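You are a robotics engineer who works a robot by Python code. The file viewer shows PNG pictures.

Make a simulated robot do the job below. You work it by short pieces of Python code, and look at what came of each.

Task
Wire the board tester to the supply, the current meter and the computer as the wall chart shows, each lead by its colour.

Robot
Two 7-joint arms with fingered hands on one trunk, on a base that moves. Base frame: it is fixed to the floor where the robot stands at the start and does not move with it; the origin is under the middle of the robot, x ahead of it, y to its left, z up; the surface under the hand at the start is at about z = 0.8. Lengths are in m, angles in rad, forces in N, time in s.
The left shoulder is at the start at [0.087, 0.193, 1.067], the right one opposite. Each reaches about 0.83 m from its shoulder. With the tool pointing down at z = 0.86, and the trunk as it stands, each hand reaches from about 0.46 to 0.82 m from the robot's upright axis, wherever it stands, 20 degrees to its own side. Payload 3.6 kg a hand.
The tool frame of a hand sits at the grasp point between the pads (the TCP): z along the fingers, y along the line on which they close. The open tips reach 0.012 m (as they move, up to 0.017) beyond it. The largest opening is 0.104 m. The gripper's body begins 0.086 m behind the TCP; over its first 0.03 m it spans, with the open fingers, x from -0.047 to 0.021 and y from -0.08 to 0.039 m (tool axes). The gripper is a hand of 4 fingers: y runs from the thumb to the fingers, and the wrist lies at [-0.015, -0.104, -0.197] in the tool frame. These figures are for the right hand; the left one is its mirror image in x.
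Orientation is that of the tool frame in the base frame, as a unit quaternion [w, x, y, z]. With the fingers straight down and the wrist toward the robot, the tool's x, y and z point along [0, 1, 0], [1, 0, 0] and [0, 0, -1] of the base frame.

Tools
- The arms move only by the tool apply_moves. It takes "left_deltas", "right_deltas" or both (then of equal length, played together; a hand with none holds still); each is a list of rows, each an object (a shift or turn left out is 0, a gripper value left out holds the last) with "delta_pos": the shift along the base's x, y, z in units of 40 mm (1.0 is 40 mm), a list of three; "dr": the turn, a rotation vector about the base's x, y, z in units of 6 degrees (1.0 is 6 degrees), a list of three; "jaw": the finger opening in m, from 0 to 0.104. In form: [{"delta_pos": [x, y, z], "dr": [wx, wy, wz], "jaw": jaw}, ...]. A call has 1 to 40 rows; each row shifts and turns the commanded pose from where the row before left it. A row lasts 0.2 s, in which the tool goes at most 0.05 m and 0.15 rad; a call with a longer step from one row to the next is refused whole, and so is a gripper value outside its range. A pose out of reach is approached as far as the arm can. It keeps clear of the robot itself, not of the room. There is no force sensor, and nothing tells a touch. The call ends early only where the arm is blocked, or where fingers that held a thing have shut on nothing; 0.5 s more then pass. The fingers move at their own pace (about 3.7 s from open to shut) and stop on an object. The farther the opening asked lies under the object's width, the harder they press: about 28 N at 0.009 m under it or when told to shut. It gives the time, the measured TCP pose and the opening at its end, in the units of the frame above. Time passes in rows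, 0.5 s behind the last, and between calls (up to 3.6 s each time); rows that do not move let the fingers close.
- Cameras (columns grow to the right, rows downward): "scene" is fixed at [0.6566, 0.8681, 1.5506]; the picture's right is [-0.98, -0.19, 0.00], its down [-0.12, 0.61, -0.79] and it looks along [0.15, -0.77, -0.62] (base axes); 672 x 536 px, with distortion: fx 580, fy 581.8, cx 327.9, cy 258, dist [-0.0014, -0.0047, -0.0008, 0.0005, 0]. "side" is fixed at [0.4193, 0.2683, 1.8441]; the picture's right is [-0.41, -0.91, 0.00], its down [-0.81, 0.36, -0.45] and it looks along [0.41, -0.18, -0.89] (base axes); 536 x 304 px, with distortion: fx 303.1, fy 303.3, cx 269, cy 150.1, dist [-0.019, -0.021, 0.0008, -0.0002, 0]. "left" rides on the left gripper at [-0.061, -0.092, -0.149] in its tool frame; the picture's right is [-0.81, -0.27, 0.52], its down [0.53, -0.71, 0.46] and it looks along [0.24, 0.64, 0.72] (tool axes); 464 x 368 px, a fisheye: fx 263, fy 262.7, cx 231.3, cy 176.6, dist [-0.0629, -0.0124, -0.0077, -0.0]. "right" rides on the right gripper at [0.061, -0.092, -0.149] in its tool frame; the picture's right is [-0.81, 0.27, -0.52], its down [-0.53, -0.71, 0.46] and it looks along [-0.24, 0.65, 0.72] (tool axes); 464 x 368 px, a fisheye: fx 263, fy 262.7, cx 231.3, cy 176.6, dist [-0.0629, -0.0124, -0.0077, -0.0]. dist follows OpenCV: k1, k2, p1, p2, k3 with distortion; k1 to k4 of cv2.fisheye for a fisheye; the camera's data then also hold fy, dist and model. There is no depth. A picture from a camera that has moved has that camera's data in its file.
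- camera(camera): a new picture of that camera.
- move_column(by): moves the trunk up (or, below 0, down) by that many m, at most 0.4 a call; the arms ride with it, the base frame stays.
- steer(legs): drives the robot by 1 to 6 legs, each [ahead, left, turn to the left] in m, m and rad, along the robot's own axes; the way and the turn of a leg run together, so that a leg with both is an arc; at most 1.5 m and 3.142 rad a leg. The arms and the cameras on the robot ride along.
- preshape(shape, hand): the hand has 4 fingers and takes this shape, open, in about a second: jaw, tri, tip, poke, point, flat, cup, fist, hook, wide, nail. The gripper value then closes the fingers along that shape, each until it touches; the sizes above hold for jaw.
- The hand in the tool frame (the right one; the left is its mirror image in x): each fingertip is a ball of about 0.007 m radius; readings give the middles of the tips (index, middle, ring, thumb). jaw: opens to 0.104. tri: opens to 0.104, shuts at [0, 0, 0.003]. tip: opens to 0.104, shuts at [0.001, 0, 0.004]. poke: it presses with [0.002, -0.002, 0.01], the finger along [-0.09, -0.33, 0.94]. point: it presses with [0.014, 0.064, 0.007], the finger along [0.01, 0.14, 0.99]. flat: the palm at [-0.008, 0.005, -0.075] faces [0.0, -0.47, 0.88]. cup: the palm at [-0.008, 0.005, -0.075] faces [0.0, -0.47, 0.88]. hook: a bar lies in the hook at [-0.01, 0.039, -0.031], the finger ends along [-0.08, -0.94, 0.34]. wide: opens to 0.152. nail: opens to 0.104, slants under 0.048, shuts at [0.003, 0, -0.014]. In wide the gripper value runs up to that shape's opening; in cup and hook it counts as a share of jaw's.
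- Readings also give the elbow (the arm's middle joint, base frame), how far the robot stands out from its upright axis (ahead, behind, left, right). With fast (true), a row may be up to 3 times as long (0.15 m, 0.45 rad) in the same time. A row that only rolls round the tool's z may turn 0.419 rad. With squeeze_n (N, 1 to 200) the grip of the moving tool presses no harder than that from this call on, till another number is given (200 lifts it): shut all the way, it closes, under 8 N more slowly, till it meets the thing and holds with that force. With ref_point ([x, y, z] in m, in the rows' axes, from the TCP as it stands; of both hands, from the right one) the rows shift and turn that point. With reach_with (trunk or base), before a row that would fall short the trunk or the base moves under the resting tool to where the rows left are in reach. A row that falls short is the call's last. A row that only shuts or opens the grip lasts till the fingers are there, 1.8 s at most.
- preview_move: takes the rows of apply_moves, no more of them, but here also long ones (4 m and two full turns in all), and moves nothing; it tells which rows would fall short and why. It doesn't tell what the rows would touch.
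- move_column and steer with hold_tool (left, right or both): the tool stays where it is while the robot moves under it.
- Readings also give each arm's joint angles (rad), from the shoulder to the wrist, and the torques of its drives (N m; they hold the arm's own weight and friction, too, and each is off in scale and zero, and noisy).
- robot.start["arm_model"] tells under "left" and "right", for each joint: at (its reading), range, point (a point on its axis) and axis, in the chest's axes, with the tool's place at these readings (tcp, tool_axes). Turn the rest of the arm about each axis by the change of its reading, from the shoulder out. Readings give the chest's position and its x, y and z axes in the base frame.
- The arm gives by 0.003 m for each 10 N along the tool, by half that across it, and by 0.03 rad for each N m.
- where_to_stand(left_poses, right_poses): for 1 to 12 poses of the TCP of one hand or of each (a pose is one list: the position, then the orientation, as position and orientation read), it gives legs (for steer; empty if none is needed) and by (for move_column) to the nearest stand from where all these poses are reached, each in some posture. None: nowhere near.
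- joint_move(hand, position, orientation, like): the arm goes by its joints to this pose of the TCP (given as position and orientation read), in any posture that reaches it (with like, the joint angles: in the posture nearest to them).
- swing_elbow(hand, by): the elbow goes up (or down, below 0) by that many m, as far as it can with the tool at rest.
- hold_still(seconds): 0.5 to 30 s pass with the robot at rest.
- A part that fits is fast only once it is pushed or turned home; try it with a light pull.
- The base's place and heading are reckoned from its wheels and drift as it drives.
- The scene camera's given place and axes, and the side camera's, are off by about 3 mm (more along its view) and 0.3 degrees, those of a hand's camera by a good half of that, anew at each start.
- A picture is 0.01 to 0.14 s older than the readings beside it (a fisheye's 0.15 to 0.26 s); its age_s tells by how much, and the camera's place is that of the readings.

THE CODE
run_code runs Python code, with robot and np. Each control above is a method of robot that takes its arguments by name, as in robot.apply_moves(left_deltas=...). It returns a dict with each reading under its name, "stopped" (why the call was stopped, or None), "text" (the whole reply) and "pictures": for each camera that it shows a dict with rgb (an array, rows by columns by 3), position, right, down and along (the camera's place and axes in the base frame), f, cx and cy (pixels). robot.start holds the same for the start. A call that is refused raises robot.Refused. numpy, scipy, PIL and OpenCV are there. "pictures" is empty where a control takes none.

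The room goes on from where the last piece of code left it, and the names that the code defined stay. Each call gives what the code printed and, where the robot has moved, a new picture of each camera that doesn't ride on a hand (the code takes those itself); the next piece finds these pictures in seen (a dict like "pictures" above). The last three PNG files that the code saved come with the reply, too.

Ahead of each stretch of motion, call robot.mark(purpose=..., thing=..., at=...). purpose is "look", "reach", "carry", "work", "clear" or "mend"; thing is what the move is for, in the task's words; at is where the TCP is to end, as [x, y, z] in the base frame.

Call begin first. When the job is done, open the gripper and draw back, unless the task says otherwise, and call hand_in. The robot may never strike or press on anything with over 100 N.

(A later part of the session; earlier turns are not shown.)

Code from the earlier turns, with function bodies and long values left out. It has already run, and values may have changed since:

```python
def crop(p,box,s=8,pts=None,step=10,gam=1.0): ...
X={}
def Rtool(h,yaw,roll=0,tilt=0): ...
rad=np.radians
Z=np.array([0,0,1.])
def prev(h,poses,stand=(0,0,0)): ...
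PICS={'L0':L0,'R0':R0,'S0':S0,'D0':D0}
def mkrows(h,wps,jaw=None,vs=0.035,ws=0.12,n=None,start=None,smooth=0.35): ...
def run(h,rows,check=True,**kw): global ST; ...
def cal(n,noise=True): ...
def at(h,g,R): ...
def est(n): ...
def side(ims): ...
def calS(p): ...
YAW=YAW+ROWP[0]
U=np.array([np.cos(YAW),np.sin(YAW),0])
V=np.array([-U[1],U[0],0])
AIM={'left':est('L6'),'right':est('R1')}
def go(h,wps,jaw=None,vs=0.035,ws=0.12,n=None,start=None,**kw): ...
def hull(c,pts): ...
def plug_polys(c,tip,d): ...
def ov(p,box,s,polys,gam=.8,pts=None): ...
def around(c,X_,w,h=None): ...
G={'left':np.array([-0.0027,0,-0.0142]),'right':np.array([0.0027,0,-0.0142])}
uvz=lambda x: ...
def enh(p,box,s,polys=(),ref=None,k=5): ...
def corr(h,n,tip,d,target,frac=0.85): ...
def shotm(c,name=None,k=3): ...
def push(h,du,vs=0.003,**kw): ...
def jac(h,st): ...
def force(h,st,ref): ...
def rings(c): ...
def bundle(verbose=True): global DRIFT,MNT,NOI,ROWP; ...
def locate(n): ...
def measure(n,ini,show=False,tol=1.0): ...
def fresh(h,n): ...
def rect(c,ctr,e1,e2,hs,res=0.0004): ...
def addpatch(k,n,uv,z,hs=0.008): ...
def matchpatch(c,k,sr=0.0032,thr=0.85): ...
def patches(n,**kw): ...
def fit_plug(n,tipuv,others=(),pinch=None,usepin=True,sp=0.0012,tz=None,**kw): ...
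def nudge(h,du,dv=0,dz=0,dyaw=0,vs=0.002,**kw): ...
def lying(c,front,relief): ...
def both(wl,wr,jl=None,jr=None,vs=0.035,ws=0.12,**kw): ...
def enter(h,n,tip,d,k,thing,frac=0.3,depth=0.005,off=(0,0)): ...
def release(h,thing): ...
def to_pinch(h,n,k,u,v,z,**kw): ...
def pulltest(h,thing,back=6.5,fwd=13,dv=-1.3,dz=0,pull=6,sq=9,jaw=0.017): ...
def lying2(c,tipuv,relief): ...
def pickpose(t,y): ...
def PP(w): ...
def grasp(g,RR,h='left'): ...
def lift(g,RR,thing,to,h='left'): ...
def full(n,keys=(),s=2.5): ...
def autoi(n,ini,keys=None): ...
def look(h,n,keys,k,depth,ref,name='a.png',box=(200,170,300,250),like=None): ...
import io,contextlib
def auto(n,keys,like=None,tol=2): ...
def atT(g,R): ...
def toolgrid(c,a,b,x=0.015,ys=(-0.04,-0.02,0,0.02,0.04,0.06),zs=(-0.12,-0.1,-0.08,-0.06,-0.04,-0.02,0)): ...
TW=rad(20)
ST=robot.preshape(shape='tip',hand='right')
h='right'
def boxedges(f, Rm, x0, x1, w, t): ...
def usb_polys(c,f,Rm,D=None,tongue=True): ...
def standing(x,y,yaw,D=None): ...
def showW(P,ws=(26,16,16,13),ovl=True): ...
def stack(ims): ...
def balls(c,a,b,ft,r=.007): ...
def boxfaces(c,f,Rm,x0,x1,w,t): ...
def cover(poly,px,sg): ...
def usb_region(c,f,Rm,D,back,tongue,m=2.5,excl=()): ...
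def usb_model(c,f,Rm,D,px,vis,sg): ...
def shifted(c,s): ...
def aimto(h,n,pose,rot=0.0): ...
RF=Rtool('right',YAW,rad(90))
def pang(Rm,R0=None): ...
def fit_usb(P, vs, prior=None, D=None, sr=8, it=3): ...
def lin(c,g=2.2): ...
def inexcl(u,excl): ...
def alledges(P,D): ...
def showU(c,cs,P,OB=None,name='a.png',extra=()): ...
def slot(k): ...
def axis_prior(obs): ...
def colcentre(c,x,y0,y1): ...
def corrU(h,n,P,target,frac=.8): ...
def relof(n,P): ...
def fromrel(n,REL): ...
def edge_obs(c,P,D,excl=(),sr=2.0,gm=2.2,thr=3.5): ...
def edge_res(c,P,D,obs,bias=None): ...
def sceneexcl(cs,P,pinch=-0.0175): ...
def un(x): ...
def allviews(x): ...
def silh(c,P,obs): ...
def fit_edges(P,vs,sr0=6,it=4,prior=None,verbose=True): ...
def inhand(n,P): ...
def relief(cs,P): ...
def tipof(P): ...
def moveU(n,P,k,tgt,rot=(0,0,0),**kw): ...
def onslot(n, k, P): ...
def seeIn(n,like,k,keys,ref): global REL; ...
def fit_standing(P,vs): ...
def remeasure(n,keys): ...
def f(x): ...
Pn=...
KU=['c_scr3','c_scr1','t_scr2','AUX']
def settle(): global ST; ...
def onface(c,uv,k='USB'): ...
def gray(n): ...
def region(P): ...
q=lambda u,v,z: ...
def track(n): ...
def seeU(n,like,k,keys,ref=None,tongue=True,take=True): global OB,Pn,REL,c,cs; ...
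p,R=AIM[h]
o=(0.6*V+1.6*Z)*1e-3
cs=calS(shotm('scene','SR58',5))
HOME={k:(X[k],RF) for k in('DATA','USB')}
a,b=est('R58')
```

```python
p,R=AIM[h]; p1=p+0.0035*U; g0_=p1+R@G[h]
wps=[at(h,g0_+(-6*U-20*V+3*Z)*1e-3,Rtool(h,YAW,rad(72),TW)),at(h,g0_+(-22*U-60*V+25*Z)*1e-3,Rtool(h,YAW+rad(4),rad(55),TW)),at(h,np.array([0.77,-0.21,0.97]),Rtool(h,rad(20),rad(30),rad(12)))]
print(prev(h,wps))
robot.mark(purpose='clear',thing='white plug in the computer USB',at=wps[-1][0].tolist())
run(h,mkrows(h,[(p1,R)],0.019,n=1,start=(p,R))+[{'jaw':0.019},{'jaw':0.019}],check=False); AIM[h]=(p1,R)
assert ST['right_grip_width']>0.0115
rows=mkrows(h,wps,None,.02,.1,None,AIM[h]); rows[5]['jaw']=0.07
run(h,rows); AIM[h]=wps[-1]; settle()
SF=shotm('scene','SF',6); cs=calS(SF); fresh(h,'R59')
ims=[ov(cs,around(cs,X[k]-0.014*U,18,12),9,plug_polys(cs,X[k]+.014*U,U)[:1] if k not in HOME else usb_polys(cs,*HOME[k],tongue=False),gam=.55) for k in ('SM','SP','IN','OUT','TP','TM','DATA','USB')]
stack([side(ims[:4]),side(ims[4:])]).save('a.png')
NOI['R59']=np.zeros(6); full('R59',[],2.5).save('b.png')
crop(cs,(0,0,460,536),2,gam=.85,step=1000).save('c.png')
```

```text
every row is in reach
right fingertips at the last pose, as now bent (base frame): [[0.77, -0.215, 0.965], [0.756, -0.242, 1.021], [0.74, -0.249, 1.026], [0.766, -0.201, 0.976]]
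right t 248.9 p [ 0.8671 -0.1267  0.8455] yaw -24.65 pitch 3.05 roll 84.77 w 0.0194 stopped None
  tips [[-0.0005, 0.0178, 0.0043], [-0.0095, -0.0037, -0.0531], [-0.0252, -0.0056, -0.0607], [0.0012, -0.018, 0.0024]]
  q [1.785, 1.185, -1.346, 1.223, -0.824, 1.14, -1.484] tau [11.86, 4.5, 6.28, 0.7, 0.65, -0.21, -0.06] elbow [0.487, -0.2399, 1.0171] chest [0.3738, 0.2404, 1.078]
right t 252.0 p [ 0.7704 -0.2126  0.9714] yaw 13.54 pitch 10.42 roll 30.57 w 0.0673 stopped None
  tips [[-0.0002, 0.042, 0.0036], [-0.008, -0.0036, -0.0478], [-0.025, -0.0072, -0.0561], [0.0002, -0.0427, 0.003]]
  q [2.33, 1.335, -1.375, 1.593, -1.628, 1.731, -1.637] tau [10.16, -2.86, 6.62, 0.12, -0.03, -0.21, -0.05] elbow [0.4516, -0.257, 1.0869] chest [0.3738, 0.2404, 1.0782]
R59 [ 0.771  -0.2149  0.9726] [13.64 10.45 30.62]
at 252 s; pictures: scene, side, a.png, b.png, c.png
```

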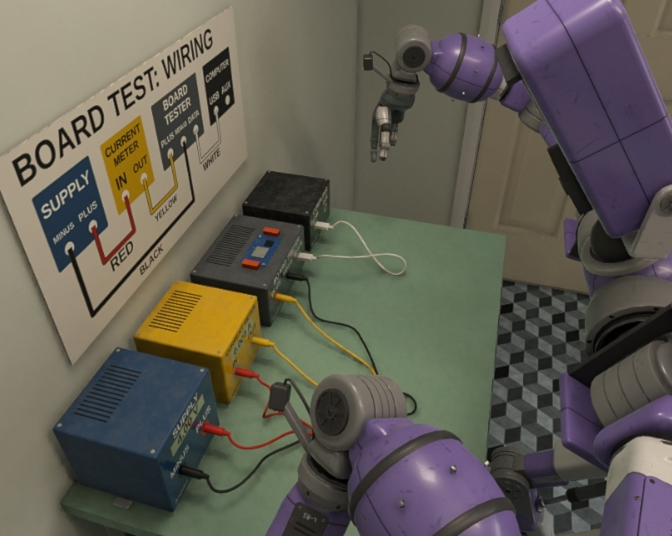

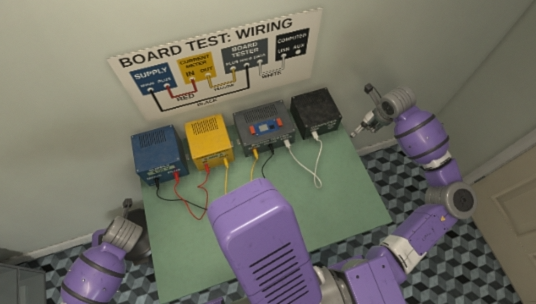

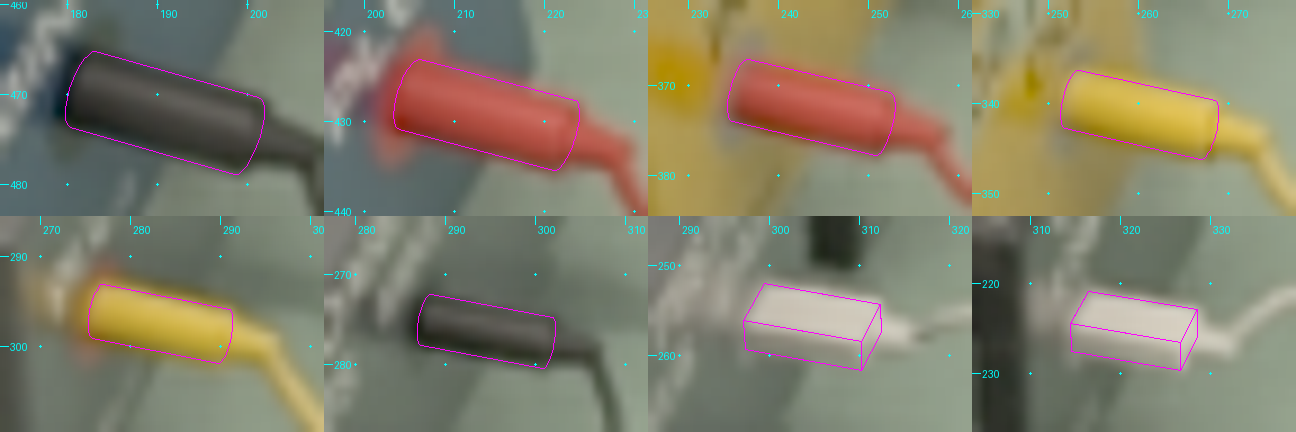

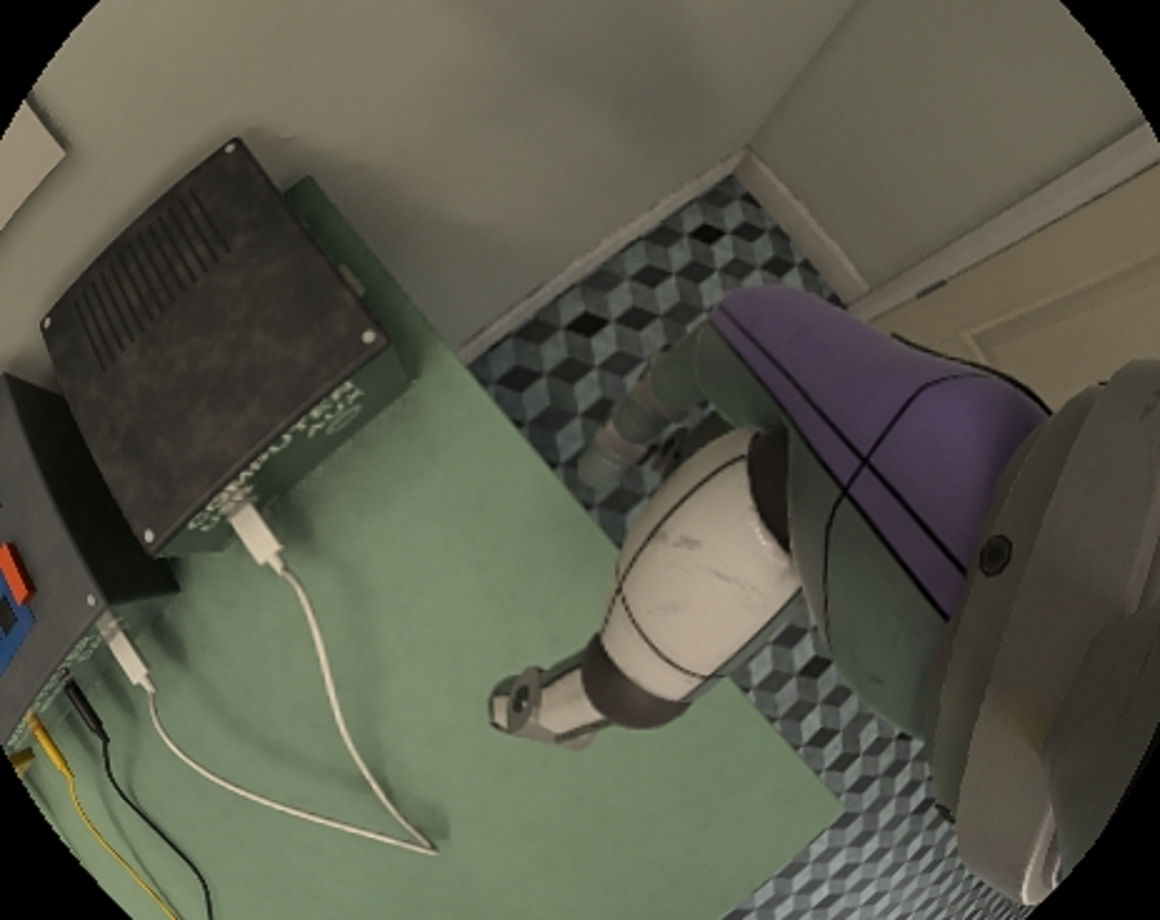

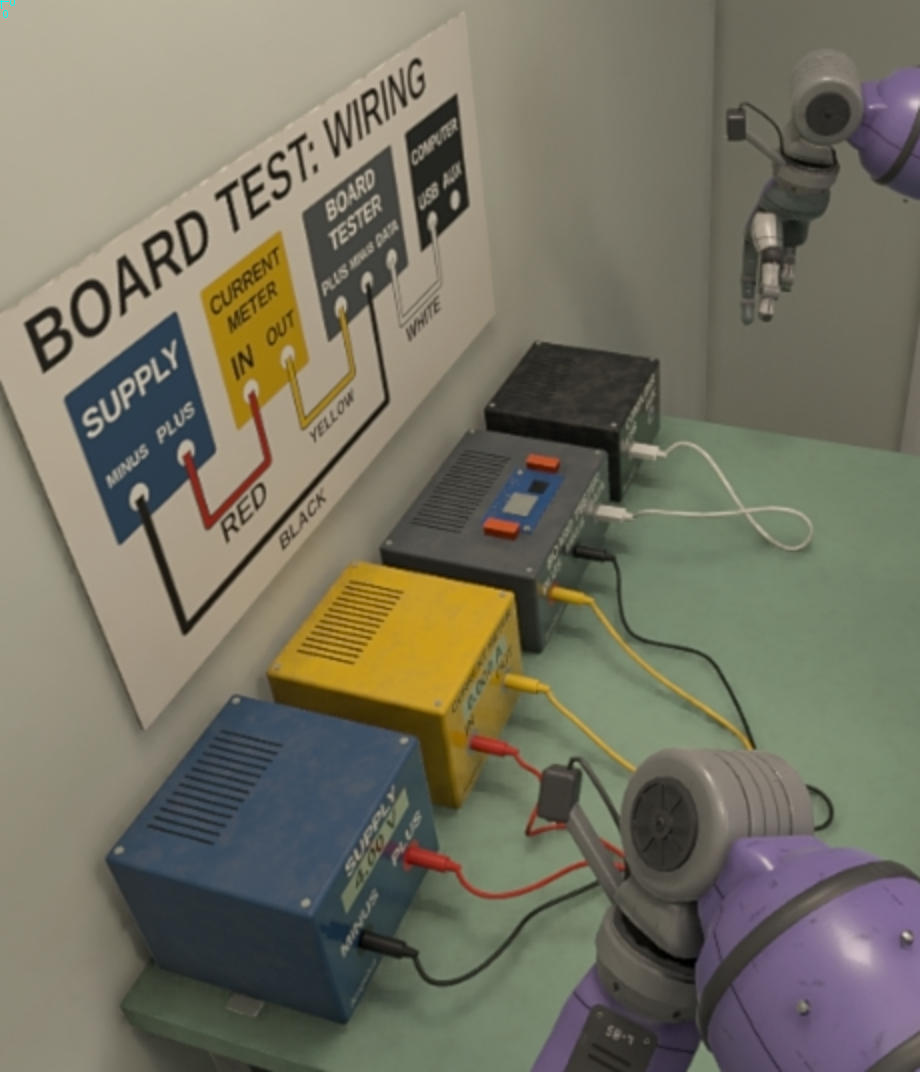

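Request:
hand_in()

```text
Handed in.
```

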